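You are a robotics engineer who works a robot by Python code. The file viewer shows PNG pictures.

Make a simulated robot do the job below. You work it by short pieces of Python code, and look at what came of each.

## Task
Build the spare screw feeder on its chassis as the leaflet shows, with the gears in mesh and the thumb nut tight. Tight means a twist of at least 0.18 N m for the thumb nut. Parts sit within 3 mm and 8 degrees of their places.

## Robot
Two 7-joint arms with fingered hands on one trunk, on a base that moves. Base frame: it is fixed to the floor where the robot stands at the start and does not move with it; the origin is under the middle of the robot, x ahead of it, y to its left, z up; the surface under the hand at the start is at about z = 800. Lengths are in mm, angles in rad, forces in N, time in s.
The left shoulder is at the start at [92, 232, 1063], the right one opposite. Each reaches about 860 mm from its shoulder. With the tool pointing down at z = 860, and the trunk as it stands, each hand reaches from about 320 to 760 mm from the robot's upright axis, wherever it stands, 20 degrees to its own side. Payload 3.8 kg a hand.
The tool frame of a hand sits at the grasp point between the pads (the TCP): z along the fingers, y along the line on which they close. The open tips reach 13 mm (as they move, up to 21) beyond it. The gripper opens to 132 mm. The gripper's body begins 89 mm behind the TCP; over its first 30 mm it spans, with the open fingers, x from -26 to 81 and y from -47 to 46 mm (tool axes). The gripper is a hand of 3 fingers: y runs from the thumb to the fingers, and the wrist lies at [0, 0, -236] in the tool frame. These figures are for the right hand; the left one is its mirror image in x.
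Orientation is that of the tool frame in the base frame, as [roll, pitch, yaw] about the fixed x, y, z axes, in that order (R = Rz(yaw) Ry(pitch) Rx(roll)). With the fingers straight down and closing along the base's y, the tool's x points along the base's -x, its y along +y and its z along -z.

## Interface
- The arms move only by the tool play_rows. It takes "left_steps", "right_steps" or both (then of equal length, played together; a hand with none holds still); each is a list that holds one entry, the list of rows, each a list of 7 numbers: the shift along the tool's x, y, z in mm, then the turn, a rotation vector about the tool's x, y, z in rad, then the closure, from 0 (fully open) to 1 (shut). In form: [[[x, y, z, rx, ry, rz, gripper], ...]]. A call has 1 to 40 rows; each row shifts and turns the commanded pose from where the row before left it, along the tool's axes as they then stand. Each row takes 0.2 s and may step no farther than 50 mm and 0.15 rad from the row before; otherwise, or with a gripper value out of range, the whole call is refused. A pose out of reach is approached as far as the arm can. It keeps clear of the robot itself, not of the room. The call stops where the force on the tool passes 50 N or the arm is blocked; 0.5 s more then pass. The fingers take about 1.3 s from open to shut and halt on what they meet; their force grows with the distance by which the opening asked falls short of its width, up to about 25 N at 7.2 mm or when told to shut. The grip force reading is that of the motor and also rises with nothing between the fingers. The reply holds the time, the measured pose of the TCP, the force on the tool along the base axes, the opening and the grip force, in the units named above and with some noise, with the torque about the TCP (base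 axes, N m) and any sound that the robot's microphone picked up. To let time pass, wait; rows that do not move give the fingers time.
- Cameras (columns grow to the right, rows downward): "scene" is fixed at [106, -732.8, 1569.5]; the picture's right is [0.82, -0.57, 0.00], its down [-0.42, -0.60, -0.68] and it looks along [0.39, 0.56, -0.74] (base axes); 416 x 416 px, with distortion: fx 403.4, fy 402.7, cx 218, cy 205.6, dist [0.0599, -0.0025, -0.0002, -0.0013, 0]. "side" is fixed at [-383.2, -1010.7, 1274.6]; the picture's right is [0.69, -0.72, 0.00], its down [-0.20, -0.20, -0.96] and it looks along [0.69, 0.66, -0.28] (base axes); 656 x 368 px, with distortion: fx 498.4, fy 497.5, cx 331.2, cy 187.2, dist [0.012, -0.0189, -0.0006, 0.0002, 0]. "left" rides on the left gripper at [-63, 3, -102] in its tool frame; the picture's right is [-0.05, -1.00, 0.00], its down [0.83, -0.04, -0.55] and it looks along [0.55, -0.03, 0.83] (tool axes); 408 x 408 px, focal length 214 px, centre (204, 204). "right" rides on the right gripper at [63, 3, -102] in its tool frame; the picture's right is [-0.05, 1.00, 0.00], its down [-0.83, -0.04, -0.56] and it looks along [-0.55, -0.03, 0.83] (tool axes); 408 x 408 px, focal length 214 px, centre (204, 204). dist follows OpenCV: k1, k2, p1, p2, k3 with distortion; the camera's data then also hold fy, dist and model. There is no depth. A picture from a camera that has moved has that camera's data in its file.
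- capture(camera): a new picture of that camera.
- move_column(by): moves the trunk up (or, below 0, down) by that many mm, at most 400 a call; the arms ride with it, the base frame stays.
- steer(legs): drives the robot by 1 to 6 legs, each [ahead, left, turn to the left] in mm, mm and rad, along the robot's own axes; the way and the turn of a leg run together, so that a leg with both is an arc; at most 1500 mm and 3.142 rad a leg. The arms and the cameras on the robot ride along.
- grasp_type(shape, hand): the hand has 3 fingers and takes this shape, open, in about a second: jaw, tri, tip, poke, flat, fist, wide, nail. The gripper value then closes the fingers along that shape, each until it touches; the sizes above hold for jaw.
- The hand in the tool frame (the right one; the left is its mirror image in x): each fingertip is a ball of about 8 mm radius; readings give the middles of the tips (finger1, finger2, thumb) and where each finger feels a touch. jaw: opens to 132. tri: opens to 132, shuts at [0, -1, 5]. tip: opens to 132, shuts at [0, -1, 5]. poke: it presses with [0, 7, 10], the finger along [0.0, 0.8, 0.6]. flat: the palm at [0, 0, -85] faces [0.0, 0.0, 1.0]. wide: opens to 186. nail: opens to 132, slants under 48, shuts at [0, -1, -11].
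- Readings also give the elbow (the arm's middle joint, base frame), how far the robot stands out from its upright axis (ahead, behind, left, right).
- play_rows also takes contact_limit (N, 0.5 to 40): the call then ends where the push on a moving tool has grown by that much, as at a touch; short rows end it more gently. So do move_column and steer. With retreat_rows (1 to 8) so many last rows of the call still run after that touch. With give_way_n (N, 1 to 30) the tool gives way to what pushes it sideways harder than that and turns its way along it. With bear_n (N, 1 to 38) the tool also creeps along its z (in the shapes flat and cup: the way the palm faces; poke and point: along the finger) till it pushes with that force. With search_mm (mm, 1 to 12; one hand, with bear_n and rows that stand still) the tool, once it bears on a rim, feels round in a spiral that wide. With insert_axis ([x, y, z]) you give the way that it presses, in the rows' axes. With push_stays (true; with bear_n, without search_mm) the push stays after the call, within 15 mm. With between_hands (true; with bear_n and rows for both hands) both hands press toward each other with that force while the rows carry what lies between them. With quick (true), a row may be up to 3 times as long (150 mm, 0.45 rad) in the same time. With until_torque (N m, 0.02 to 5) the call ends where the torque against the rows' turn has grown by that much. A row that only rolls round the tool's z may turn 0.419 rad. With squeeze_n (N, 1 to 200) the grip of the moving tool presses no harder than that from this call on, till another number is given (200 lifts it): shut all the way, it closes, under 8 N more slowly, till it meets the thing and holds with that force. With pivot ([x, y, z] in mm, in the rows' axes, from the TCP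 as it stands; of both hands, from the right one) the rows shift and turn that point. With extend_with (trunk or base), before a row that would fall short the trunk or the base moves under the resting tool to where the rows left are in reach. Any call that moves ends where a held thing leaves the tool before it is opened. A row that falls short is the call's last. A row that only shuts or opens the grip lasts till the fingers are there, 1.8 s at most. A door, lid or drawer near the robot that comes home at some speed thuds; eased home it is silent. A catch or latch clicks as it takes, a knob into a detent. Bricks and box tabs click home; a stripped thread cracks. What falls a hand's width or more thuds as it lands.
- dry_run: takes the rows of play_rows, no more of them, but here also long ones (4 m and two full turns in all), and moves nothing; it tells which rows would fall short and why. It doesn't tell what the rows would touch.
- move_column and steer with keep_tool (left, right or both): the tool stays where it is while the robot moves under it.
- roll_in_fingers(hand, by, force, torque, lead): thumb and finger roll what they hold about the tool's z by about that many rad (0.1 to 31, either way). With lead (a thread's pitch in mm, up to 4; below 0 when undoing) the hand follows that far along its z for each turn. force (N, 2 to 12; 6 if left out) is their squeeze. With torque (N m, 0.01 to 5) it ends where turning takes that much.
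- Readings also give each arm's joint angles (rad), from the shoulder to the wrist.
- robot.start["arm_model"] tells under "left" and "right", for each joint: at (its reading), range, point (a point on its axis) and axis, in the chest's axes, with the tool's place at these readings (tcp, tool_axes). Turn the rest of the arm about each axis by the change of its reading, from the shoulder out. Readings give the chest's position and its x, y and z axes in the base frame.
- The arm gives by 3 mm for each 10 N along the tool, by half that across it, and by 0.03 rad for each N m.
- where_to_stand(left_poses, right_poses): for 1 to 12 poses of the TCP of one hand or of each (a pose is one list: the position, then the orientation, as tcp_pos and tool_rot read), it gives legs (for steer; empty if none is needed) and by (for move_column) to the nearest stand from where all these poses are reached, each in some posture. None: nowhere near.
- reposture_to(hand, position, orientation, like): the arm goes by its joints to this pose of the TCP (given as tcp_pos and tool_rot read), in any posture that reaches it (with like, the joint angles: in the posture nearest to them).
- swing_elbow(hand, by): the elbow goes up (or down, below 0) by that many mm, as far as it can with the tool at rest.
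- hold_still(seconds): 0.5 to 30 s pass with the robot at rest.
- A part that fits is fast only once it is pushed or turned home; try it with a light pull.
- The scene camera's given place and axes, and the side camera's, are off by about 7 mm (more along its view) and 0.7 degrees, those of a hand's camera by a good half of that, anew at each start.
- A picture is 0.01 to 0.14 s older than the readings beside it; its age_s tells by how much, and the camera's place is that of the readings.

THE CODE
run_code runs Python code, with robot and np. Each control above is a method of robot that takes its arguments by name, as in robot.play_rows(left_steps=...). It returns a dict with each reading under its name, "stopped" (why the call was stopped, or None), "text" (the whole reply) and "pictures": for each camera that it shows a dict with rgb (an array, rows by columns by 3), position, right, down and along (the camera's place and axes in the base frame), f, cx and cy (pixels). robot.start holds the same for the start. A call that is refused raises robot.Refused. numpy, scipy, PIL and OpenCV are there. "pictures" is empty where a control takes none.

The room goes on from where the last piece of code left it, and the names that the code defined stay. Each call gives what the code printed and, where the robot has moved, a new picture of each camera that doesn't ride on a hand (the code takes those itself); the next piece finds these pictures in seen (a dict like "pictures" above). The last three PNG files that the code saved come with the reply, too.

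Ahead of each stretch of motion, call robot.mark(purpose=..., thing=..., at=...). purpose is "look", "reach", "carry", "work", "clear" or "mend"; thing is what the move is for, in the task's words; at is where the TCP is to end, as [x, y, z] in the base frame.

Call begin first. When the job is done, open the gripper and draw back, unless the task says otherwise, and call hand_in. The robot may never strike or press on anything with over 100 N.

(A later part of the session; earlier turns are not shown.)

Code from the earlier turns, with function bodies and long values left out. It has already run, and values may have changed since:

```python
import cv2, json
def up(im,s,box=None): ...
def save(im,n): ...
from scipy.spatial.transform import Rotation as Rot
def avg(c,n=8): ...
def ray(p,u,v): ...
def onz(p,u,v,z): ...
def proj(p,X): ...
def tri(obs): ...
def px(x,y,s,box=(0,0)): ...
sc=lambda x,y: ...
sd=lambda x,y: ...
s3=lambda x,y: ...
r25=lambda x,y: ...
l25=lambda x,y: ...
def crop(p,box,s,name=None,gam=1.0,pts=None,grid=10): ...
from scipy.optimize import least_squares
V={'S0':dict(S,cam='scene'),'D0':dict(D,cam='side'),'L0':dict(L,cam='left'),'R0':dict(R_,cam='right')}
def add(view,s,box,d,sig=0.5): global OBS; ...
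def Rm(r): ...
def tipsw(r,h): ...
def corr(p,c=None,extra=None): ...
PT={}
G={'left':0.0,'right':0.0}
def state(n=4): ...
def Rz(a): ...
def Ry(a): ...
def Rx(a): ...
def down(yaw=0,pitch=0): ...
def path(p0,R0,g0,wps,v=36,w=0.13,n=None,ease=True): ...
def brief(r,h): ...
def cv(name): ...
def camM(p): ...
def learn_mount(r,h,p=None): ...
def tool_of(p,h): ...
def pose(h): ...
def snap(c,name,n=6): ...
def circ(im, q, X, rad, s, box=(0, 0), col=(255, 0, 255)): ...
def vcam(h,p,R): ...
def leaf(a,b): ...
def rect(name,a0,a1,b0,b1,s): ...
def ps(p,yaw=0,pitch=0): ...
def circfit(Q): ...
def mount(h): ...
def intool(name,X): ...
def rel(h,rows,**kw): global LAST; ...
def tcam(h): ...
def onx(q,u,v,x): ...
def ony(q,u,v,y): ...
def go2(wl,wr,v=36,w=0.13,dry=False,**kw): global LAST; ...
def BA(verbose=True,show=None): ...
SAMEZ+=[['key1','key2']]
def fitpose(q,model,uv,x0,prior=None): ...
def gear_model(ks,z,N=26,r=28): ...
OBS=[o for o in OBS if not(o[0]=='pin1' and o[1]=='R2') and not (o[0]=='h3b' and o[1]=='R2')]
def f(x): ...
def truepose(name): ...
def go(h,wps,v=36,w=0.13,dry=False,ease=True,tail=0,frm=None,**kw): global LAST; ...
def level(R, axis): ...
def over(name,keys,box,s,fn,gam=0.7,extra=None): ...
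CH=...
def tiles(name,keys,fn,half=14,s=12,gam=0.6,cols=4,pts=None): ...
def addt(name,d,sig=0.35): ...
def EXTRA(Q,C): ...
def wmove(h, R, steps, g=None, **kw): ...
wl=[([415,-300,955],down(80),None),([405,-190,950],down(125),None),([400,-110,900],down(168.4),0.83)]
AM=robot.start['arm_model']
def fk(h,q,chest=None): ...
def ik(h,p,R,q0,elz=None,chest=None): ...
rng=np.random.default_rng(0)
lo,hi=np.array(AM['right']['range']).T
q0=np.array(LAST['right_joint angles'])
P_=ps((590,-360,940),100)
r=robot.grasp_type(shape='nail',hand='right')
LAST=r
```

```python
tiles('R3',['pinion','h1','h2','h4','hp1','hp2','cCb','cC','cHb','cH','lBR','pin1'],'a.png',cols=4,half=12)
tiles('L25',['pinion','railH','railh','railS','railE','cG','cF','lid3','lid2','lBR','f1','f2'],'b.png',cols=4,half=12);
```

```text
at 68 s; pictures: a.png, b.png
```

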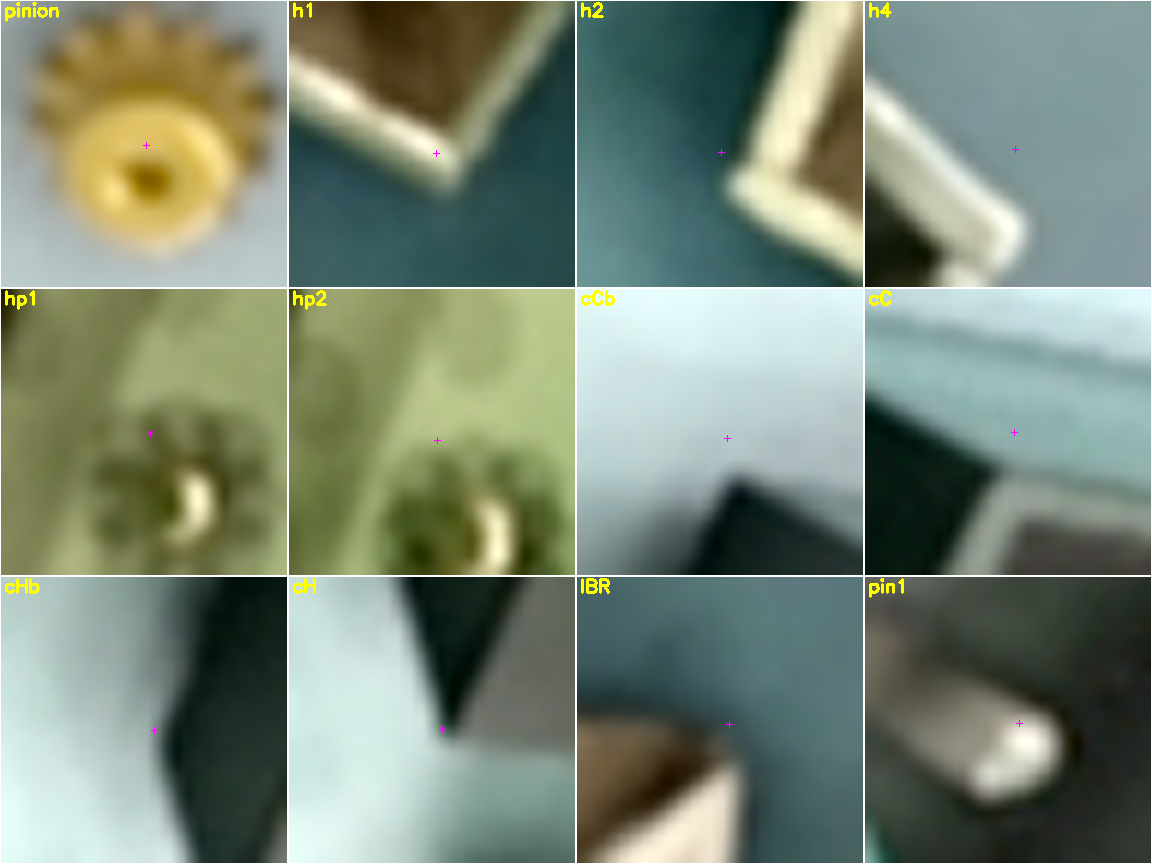

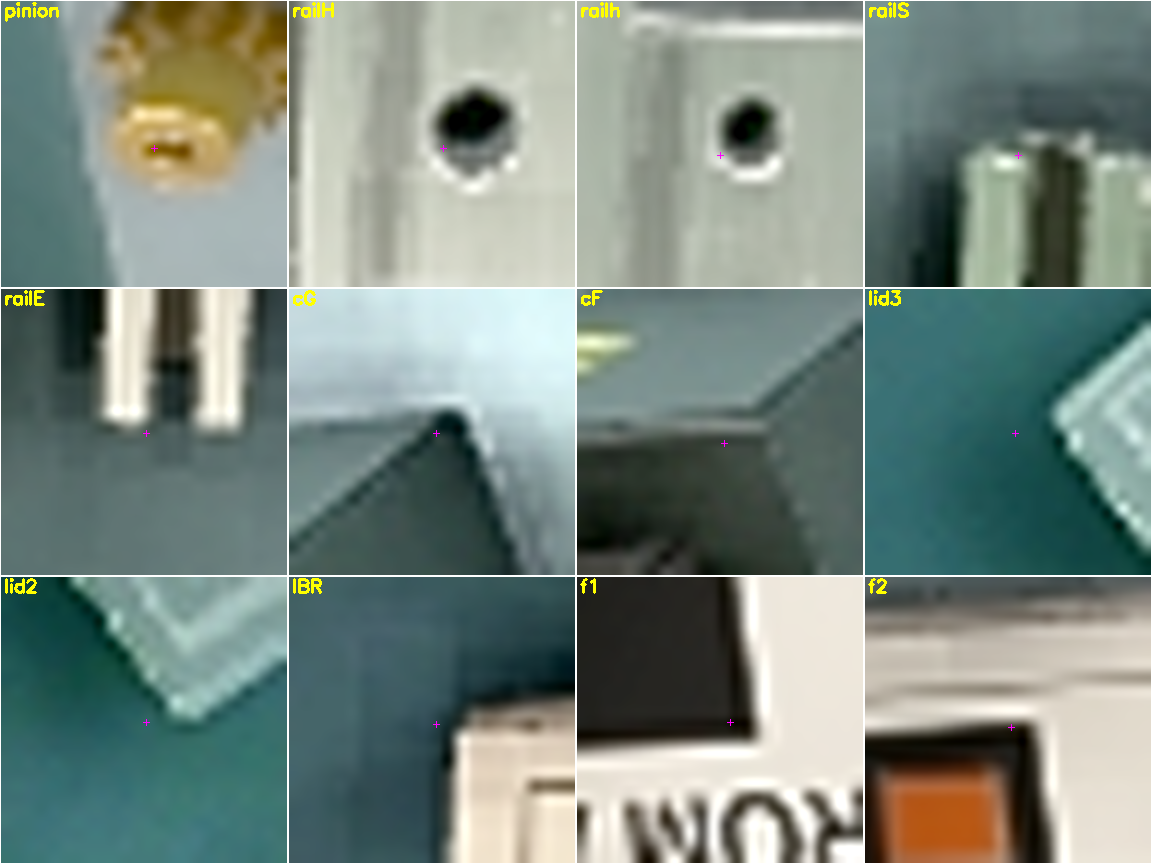

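```python
addt('R3',dict(pinion=(148,178),h1=(452,190),h2=(718,191),h4=(1037,228),hp1=(183,508),hp2=(478,535),cCb=(735,470),cC=(999,468),cHb=(160,750),cH=(448,748),lBR=(742,750),pin1=(1024,755)),0.5)
addt('L25',dict(pinion=(172,149),railH=(476,131),railh=(750,133),railS=(1055,157),railE=(172,424),cG=(456,405),cF=(765,428),lid3=(1050,416),lid2=(189,727),lBR=(458,722),f1=(757,740),f2=(1034,720)),0.4)
OBS=[o for o in OBS if not(o[0] in('hp1','hp2') and o[1] in ('R1','R2'))]
SAMEZ+=[['hp1','hp2'],['railH','railh'],['railS','railE']]
BA()
```

```text
cost 109.12784572744333 371
scene [1.17 0.2  0.08] [ 6.  -3.2  1.8]
side [-0.34 -0.13 -0.16] [ 0.7 -0.6  3. ]
left [0.21 0.42 0.09] [0.9 0.5 0.1]
right [-0.24  0.03  0.33] [ 2.5 -0.5 -2.2]
[('cE', 'S0', [0.2, -1.1]), ('blk', 'D0', [-0.0, 1.4]), ('f5', 'D0', [1.5, -0.5]), ('f7', 'D0', [0.2, 1.2]), ('pinion', 'R0', [0.0, 1.5]), ('cC', 'R3', [1.3, 0.4])]
{'L0': [-0.1, 0.0, -0.1], 'R0': [-0.0, -0.0, -0.7], 'L1': [0.3, 0.2, -0.2], 'L2': [-0.0, 0.0, -0.1], 'L3': [0.1, 0.5, -0.0], 'L19': [0.1, -0.5, -0.0], 'R1': [0.3, 0.6, 0.5], 'L20': [-0.8, 1.1, -0.1], 'R2': [0.5, -1.0, 0.0], 'L21': [0.4, -0.6, -0.1], 'L24': [-0.4, -1.1, 2.0], 'L25': [-0.2, -0.1, 0.2], 'R3': [-0.3, -0.3, 0.1]}
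blk [425.2, -272.7, 886.6]; blk2 [426.9, -235.9, 886.6]; blk3 [460.9, -237.5, 886.6]; blk4 [458.6, -274.1, 886.6]; cA [373.6, -382.1, 803.0]; cB [373.6, -382.1, 867.5]; cC [481.7, -387.5, 867.4]; cCb [481.6, -387.5, 803.1]; cD [485.9, -303.8, 867.5]; cE [377.7, -298.3, 867.5]; cF [383.3, -194.2, 838.6]; cG [383.1, -194.3, 803.1]; cH [491.3, -199.7, 838.6]; cHb [491.3, -199.7, 803.0]; f1 [666.2, -72.4, 873.1]; f2 [632.0, -70.4, 814.2]; f3 [672.4, -52.0, 887.4]; f4 [631.4, -48.6, 810.5]; f5 [717.5, -54.6, 963.0]; f6 [720.2, 25.6, 963.6]; f7 [754.2, -217.1, 1039.6]; f8 [703.9, -210.0, 965.5]; gear [551.0, 23.5, 816.2]; h1 [573.1, -353.6, 853.5]; h1b [574.2, -354.0, 804.2]; h2 [651.7, -386.9, 853.5]; h3 [607.3, -487.3, 853.5]; h3b [606.9, -488.6, 804.2]; h4 [529.8, -454.0, 853.6]; h4b [530.8, -454.4, 804.2]; hp1 [612.7, -413.5, 818.9]; hp2 [600.9, -441.4, 818.9]; key1 [399.1, -209.0, 868.8]; key2 [398.3, -220.2, 868.8]; lBL [639.8, 200.9, 803.1]; lBR [618.6, -219.5, 803.1]; lTL [789.9, 192.9, 1063.3]; lTR [769.3, -227.2, 1063.3]; lid1 [392.1, 101.5, 803.7]; lid2 [456.1, 12.9, 803.8]; lid3 [387.0, -37.0, 803.7]; lid4 [323.5, 52.2, 803.7]; nut [429.1, -539.4, 813.4]; pin1 [402.9, -343.4, 858.3]; pin2 [441.8, -344.9, 858.3]; pinion [612.5, -297.4, 817.2]; post [435.6, -215.8, 909.4]; railE [464.9, -125.1, 813.1]; railH [389.6, -93.9, 806.8]; railS [359.9, -103.1, 813.1]; railh [372.0, -90.1, 806.8]; red [610.1, -548.6, 813.5]; sock1 [390.4, -202.3, 859.0]; sock2 [407.6, -203.2, 858.9]; sock3 [389.3, -225.5, 859.0]; sock4 [406.3, -225.9, 859.0]; spin [449.5, -243.7, 893.7]; stud [448.5, -261.9, 919.1]
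at 68 s; pictures: none, as the robot has not moved
```

```python
def EXTRA(Q,C):
    d=lambda a,b:np.linalg.norm(Q[a]-Q[b])
    return [(Q['gear'][2]-817.3)/0.7,(d('pin1','pin2')-39)/0.3,(d('cB','cE')-84)/.3,(d('cC','cD')-84)/.3,(d('cB','cC')-108)/.3,(d('cE','cD')-108)/.3,(d('cB','cD')-d('cC','cE'))/.2]
SAMEZ[0]=['cA','cG','cHb','cCb']
Rp=down(100);pp=PT['pinion']-Rp@[0,1.5,0];pp[2]=845
wp=[([600,-330,915],Rp,0.6),(pp+[0,0,35],Rp,0.83),(pp,Rp,0.83)]
go('right',wp+[(pp-[0,0,42],Rp,None)],v=25,dry=True)
robot.mark(purpose='reach',thing='brass pinion',at=pp.tolist())
r=go('right',wp,v=25,squeeze_n=10);print(r['right_fingertips'])
p=snap('right','R4',8);print(p['tcp'])
im=crop(p,(110,110,300,260),6.5,gam=0.8)
for t in p['tips']: circ(im,tcam('right'),t,8,6.5,(110,110))
save(im,'a.png')
```

```text
11 every row is in reach
right fingertips at the last pose, as now bent (base frame): [[542.0, -322.0, 797.0], [538.0, -298.0, 797.0], [687.0, -285.0, 798.0]]
t 70.3 stopped: None | right [611.7, -298.1, 843.8] [-3.141, 0.007, -1.402] F [-0.5, 0.5, -0.3] T [-0.02, 0.02, 0.0] w 27.8 gf 3.2 j [2.211, 0.927, -1.618, 1.569, -1.321, 1.377, 0.904]
    right joints allow a turn about the tool's z of: [2.094, -3.84]
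[[11.9, 19.5, -10.6], [-12.4, 20.2, -10.4], [-0.2, -26.1, -12.5]]
[ 613.76882304 -297.81912201  845.09151671]
at 70 s; pictures: scene, side, a.png
```

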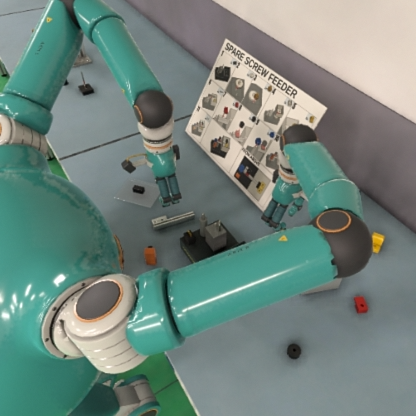

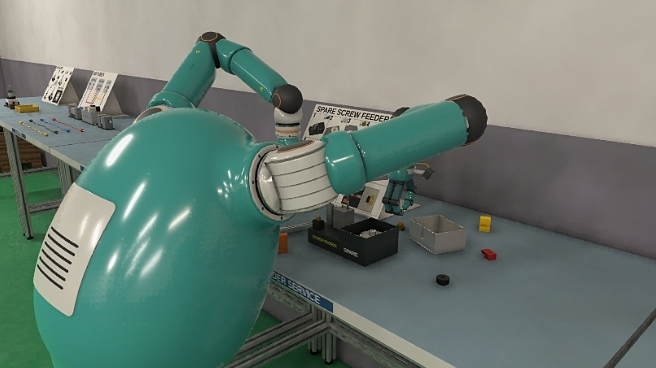

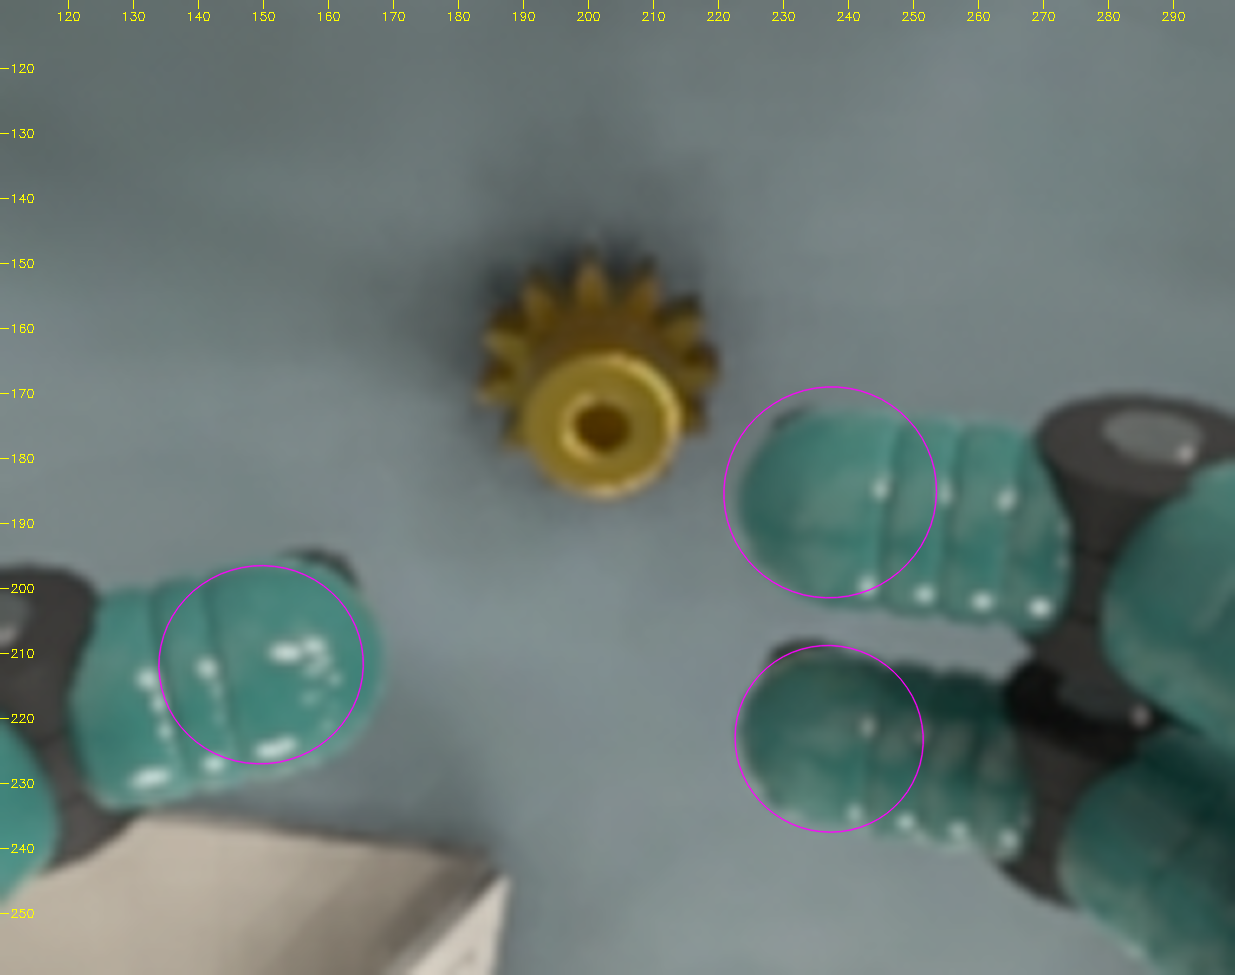

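```python
p=snap('right','R4b',12);print(p['tcp'],np.abs(p['rgb'].astype(int)-V['R4']['rgb']).max())
def enh(name,box,s,fn=None,gam=0.7,sharp=1.2,ch=None):
    im=V[name]['rgb'].astype(np.float32)
    if sharp: im=im+sharp*(im-cv2.GaussianBlur(im,(0,0),1.3))
    t=im[box[1]:box[3],box[0]:box[2]];lo,hi=np.percentile(t,0.2),np.percentile(t,99.8)
    im=(np.clip((im-lo)/(hi-lo),0,1)*255).astype(np.uint8)
    return crop(im,box,s,fn,gam)
enh('R4b',(172,138,232,194),18,'a.png');crop(p,(0,100,408,408),3,'b.png');
```

```text
[ 613.76882304 -297.81912201  845.09151671] 3
at 70 s; pictures: a.png, b.png
```

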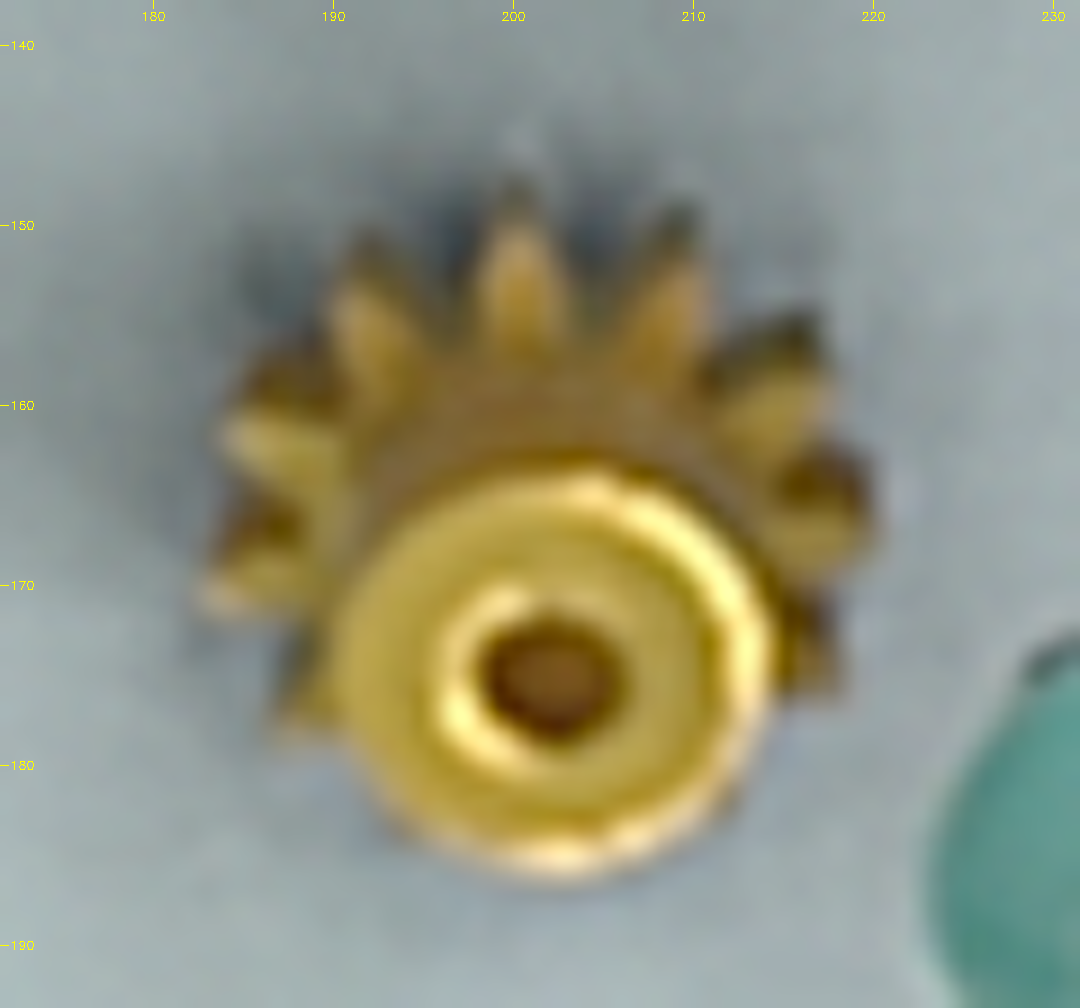

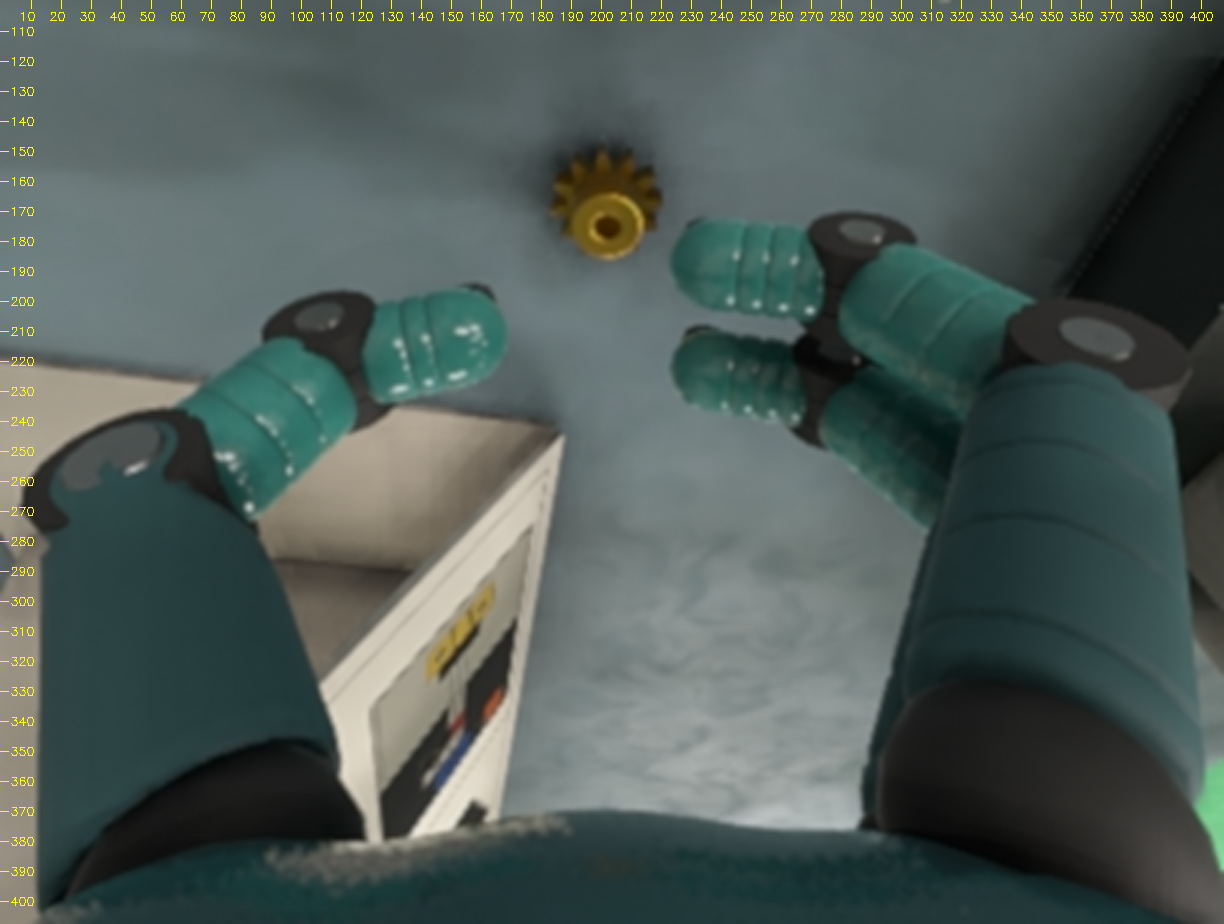

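```python
q=cv('R4b')
tl=[(516,220),(700,260),(832,385),(877,545),(842,692),(338,288),(220,432),(197,600),(268,738)]
Q=np.array([onz(q,*px(*a,18,(172,138)),807.5) for a in tl]);c,rr,sd_=circfit(Q);print(c,rr,sd_)
hub=onz(q,*px(552,678,18,(172,138)),817.5);print(hub,intool('R4b',hub))
ang=np.degrees(np.arctan2(Q[:,1]-c[1],Q[:,0]-c[0]));print(np.sort(ang).round(1))
for N in(11,12,13,14):
    z=np.mean(np.exp(1j*np.radians(ang)*N));print(N,abs(z).round(2),np.degrees(np.angle(z))/N)
print(circfit([onz(q,*px(*a,18,(172,138)),817.5) for a in [(552,462),(328,678),(778,660),(555,882)]]))
```

```text
[ 613.02 -297.84] 13.65 0.14
[ 612.38296593 -297.57594017  817.5       ] [-0.43321757  1.3681704  27.59007002]
[-171.4 -141.3 -110.6  -80.6  -49.6  -17.    14.    42.2  160.6]
11 0.52 -14.365226722852782
12 0.93 10.677592422623974
13 0.11 -2.385963927671373
14 0.26 12.249168490896775
(array([ 612.33, -297.53]), np.float64(8.63), 0.13)
at 70 s; pictures: none, as the robot has not moved
```

```python
p0,R0=pose('right')
robot.mark(purpose='reach',thing='brass pinion',at=[612.5,-297.5,805])
r=wmove('right',R0,[[0,0.4,-6],[0,0,-12],[0,0,-11],[0,0,-7],[0,0,-3.3]]);print(r['right_fingertips'],pose('right')[0])
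p=snap('right','R5',4);crop(p,(110,130,300,280),6.5,'a.png',0.8);
```

```text
t 71.6 stopped: None | right [613.0, -296.6, 805.2] [-3.141, 0.007, -1.402] F [-0.8, -0.4, -0.7] T [-0.01, -0.01, 0.03] w 22.3 gf 0.1 j [2.149, 0.904, -1.637, 1.567, -1.372, 1.316, 0.916]
    right joints allow a turn about the tool's z of: [2.094, -3.84]
[[12.4, 19.2, -11.9], [-11.5, 19.5, -10.6], [-0.2, -20.2, -11.9]] [ 613.25590428 -297.90601277  804.54811651]
at 72 s; pictures: scene, side, a.png
```

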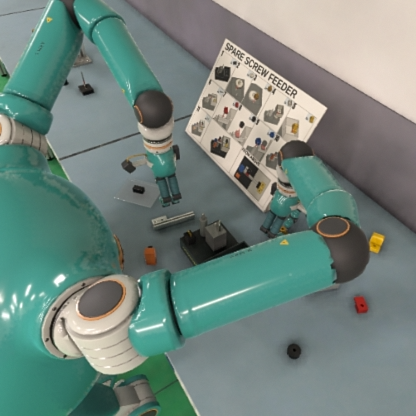

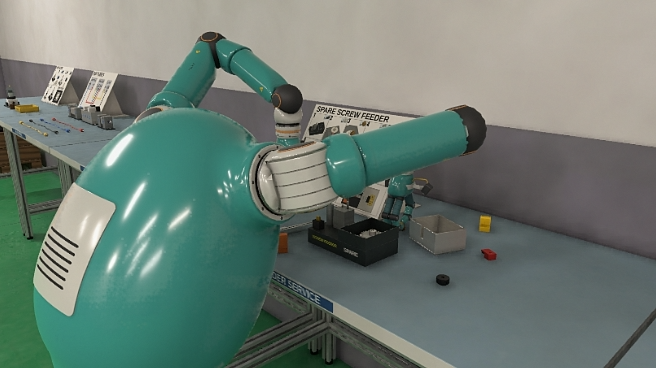

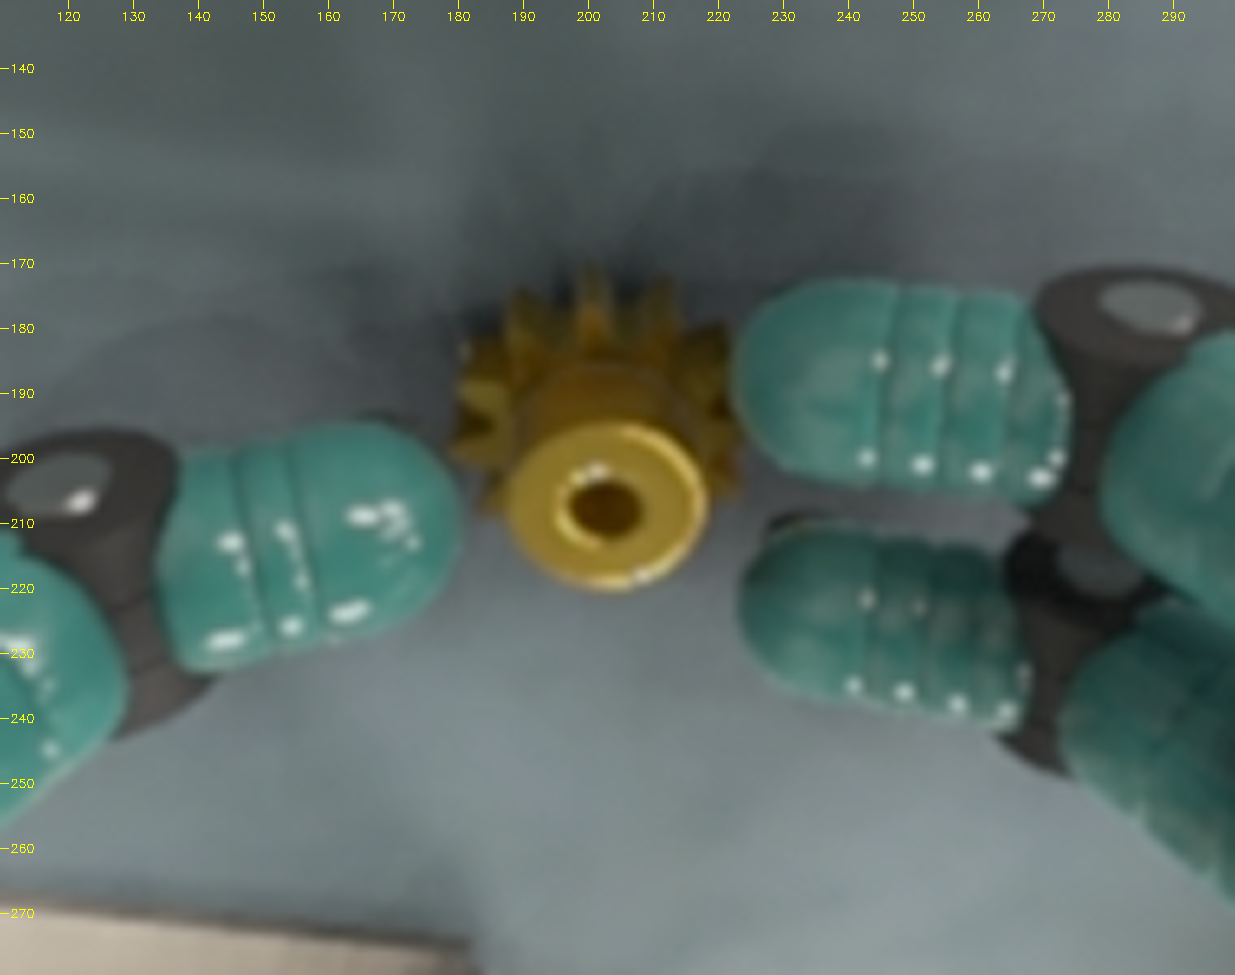

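```python
r=rel('right',[[0,0,0,0,0,0,1]],squeeze_n=6);print(r['right_fingertips'])
p=snap('right','R6',4);crop(p,(130,150,280,260),8,'a.png',0.8);
```

```text
t 72.9 stopped: None | right [613.1, -296.8, 805.6] [-3.141, 0.007, -1.402] F [0.3, -0.1, 0.1] T [0.0, 0.01, -0.02] w 7.2 gf 3.2 j [2.15, 0.906, -1.637, 1.567, -1.372, 1.318, 0.916]
    right_mean force: [-0.28, -0.36, 0.2]
    right_touch: [[7.2, 6.6, -5.7], [-6.7, 5.4, -11.3], [1.2, -6.7, -10.7]]
    right joints allow a turn about the tool's z of: [2.094, -3.84]
[[12.3, 11.5, -10.9], [-12.5, 9.3, -10.9], [-0.1, -13.8, -11.8]]
at 73 s; pictures: scene, side, a.png
```

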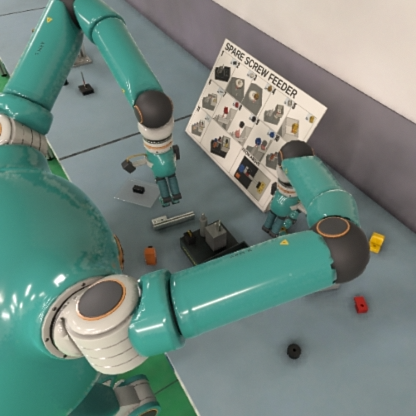

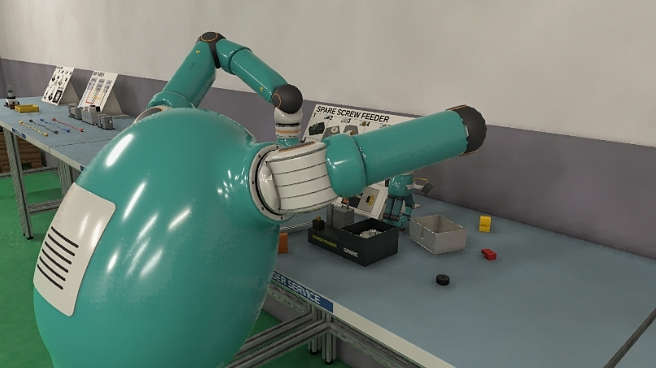

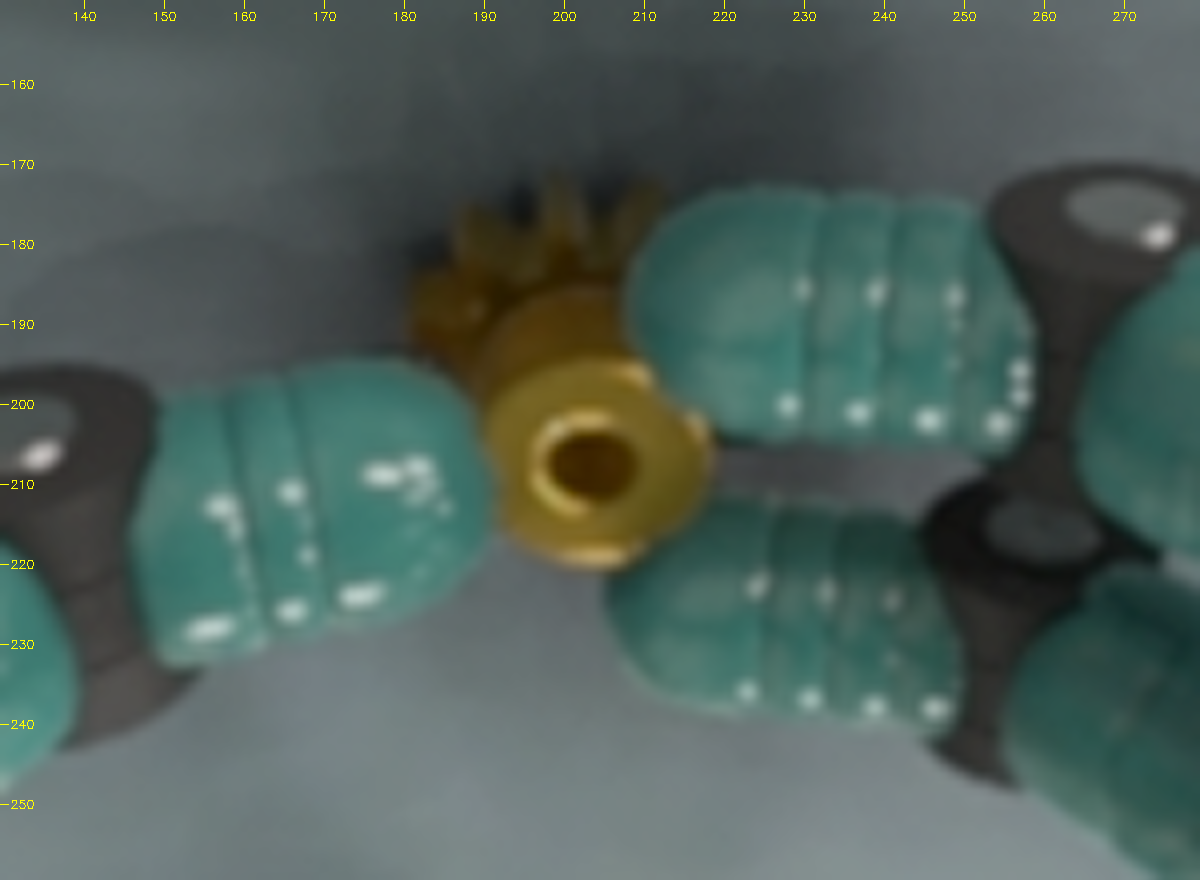

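```python
robot.mark(purpose='carry',thing='brass pinion',at=[403,-344,885])
r=rel('right',[[0,0,0,0,0,0,1],[0,0,-4,0,0,0,1],[0,0,-8,0,0,0,1],[0,0,-8,0,0,0,1]],squeeze_n=8);print(r['right_fingertips'])
p=snap('right','R7',6);enh('R7',(165,160,240,230),14,'a.png')
wp=[([590,-305,880],down(110),None),([480,-348,903],down(150),None),([404,-344,888],down(174),None)]
go('right',wp+[([404,-344,845],down(174),None)],v=28,dry=True)
```

```text
t 74.1 stopped: None | right [613.0, -296.4, 825.5] [-3.141, 0.007, -1.402] F [-0.3, -0.4, -0.3] T [-0.01, -0.02, -0.01] w 6.4 gf 5.5 j [2.176, 0.918, -1.62, 1.571, -1.351, 1.351, 0.911]
    right_touch: [[6.9, 6.9, -6.8], [-5.8, 4.1, -10.3], [0.0, -7.0, -10.5]]
    right joints allow a turn about the tool's z of: [2.094, -3.84]
[[12.3, 11.5, -10.9], [-11.9, 8.0, -10.9], [0.1, -12.6, -11.7]]
14 every row is in reach
right fingertips at the last pose, as now bent (base frame): [[415.0, -358.0, 856.0], [392.0, -351.0, 856.0], [406.0, -331.0, 857.0]]
at 74 s; pictures: scene, side, a.png
```

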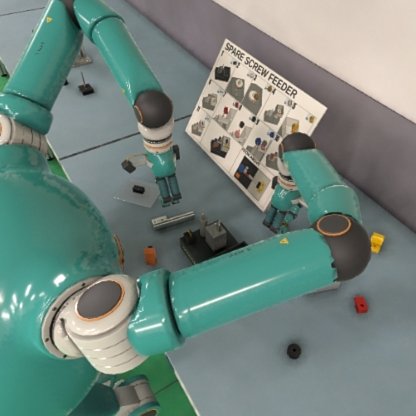

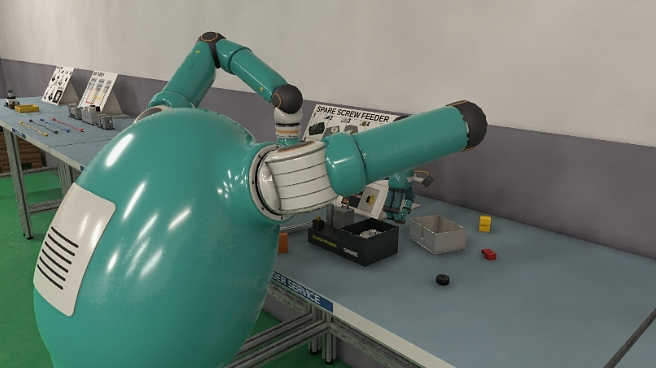

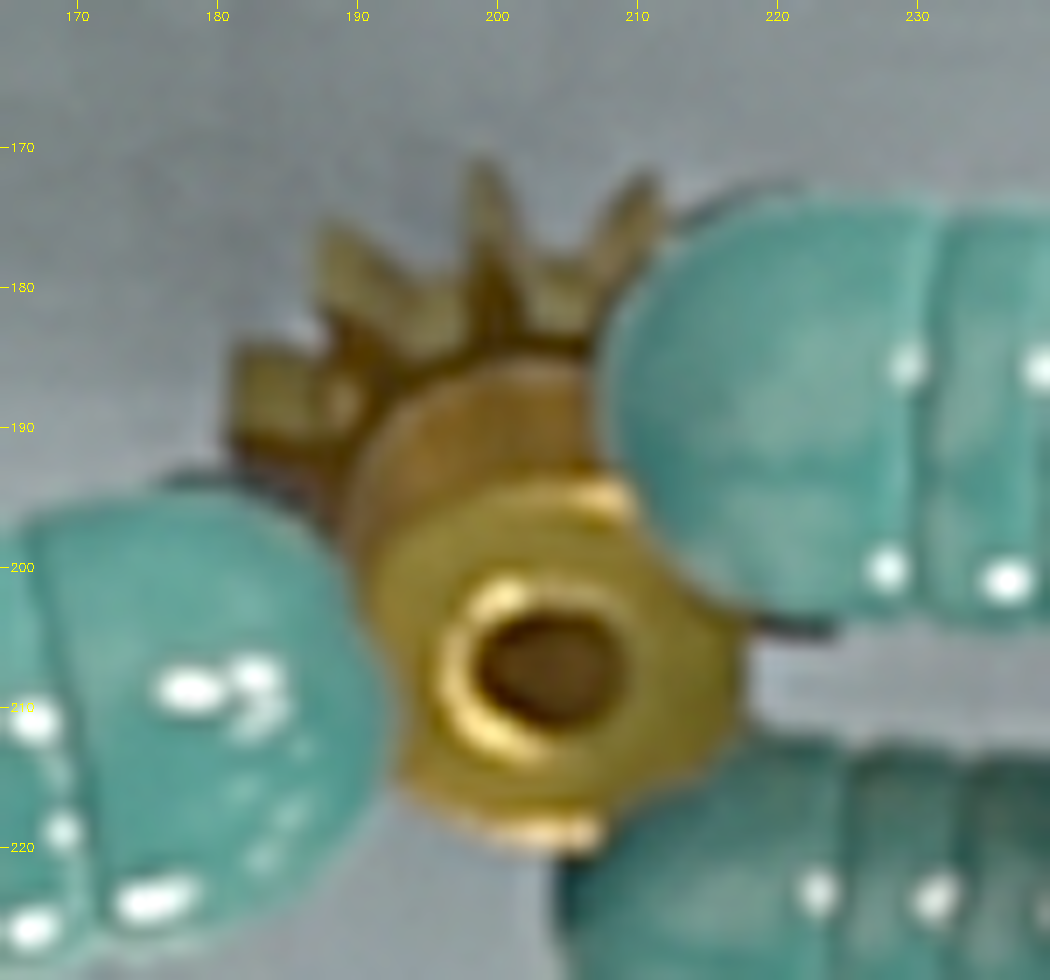

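```python
r=go('right',wp,v=28);print(r['right_fingertips'])
p=snap('right','R8',8);enh('R8',(165,160,240,230),14,'b.png');over('R8',CH,(0,0,408,330),3,'a.png');
```

```text
t 77.0 stopped: None | right [403.6, -345.1, 888.0] [3.142, 0.0, -0.105] F [-0.2, -0.3, 0.3] T [0.03, -0.01, -0.05] w 6.0 gf 5.8 j [2.267, 1.307, -1.431, 2.417, -1.267, 1.429, 0.113]
    right_touch: [[7.1, 5.7, -7.1], [-6.3, 3.4, -10.9], [1.3, -7.4, -10.4]]
    right joints allow a turn about the tool's z of: [2.967, -3.142]
[[12.1, 11.2, -9.8], [-12.0, 9.5, -11.1], [0.1, -12.6, -11.7]]
at 77 s; pictures: scene, side, b.png, a.png
```

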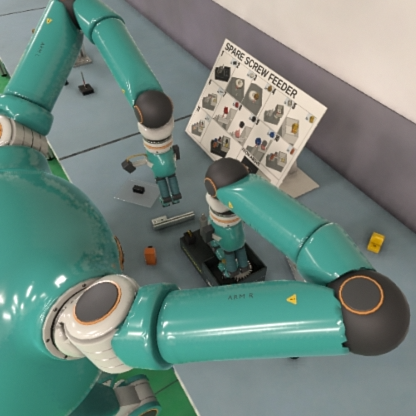

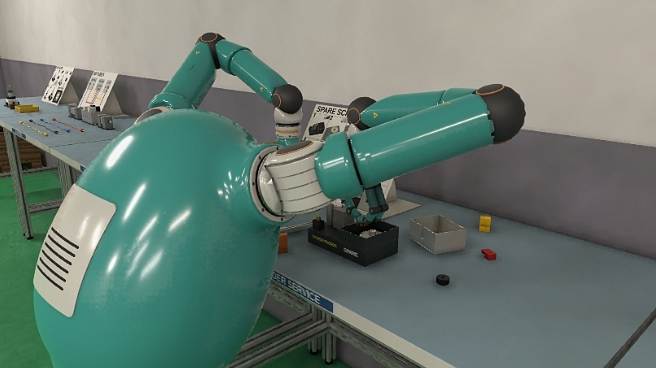

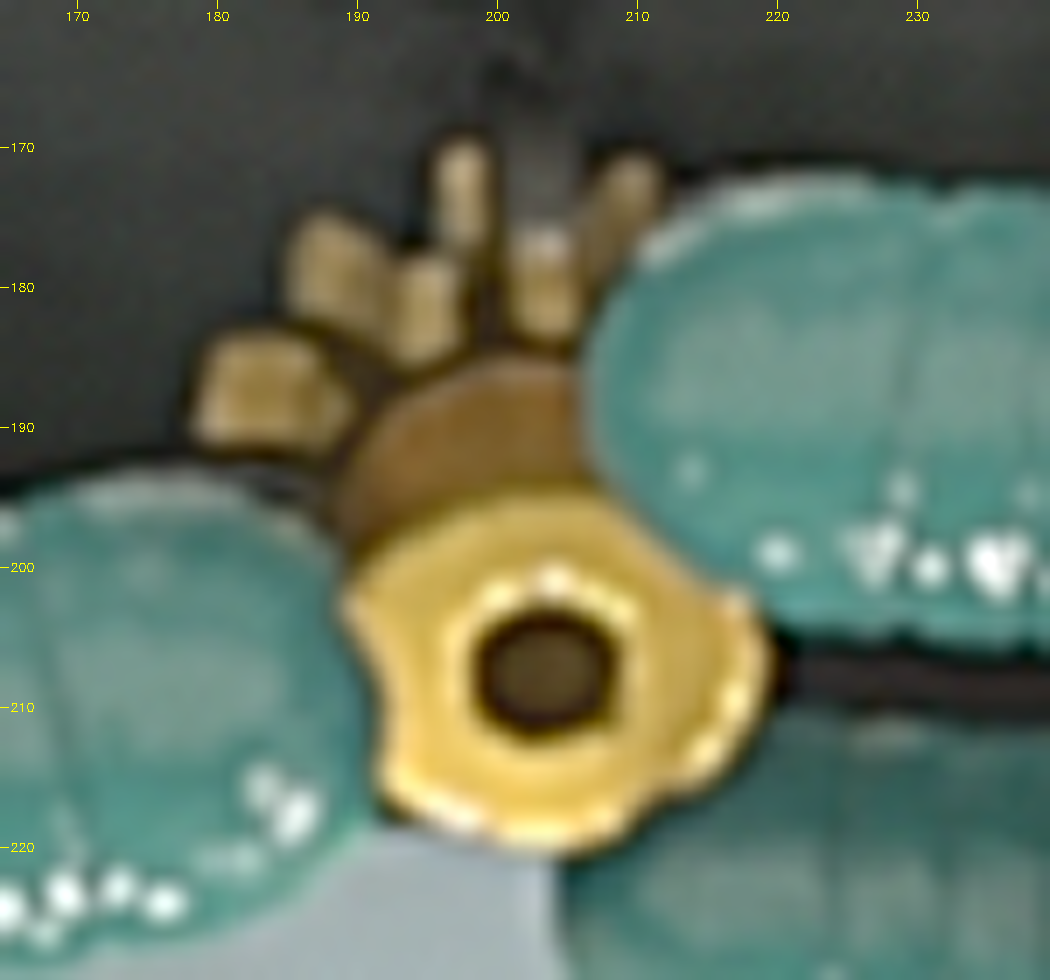

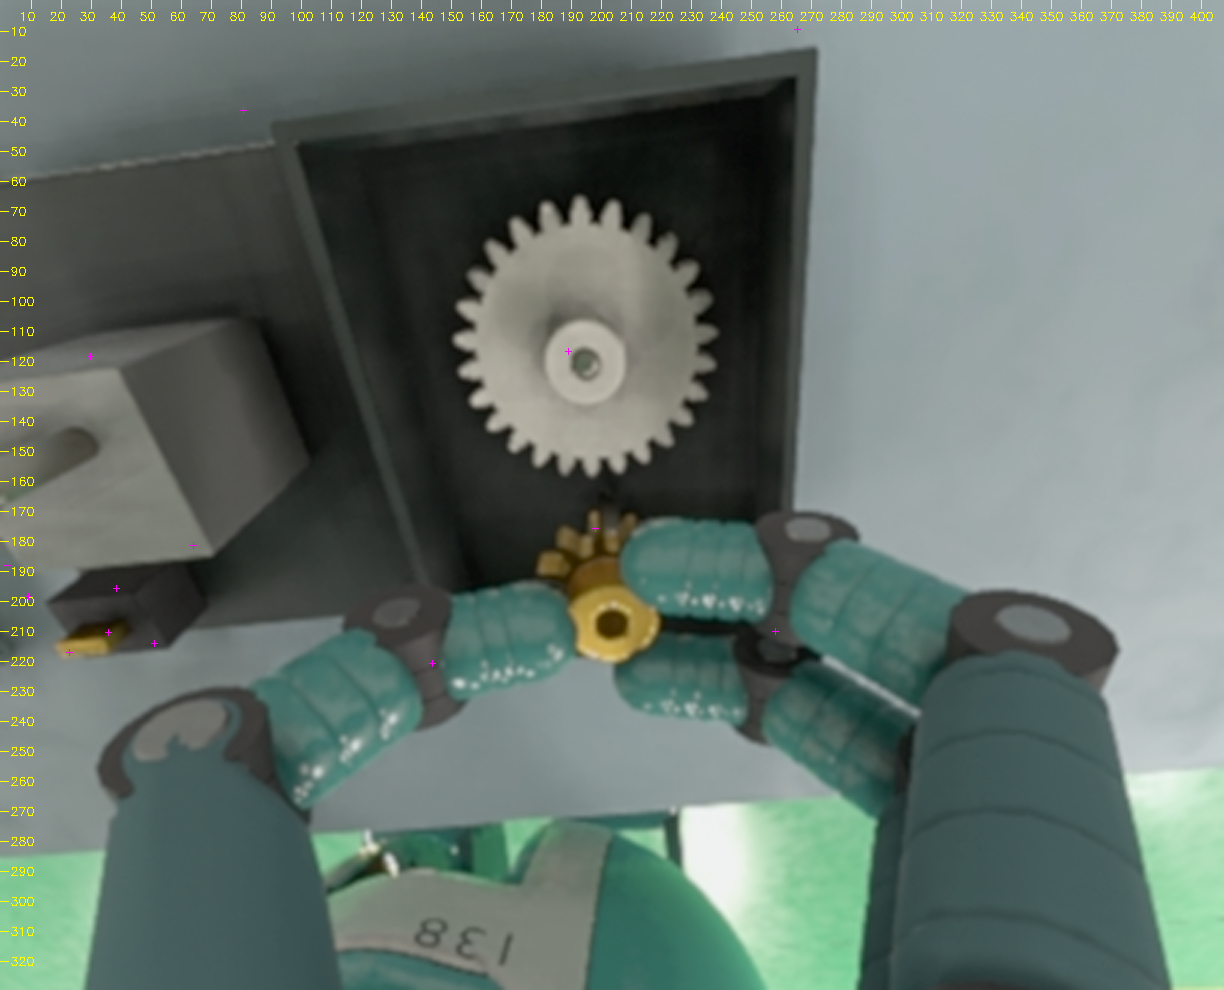

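```python
tiles('R8',['cC','cD','pin2','blk','blk4','sock4'],'a.png',cols=3,half=18,s=10)
enh('R8',(140,55,250,180),9,'b.png',sharp=0.8);
```

```text
at 77 s; pictures: a.png, b.png
```

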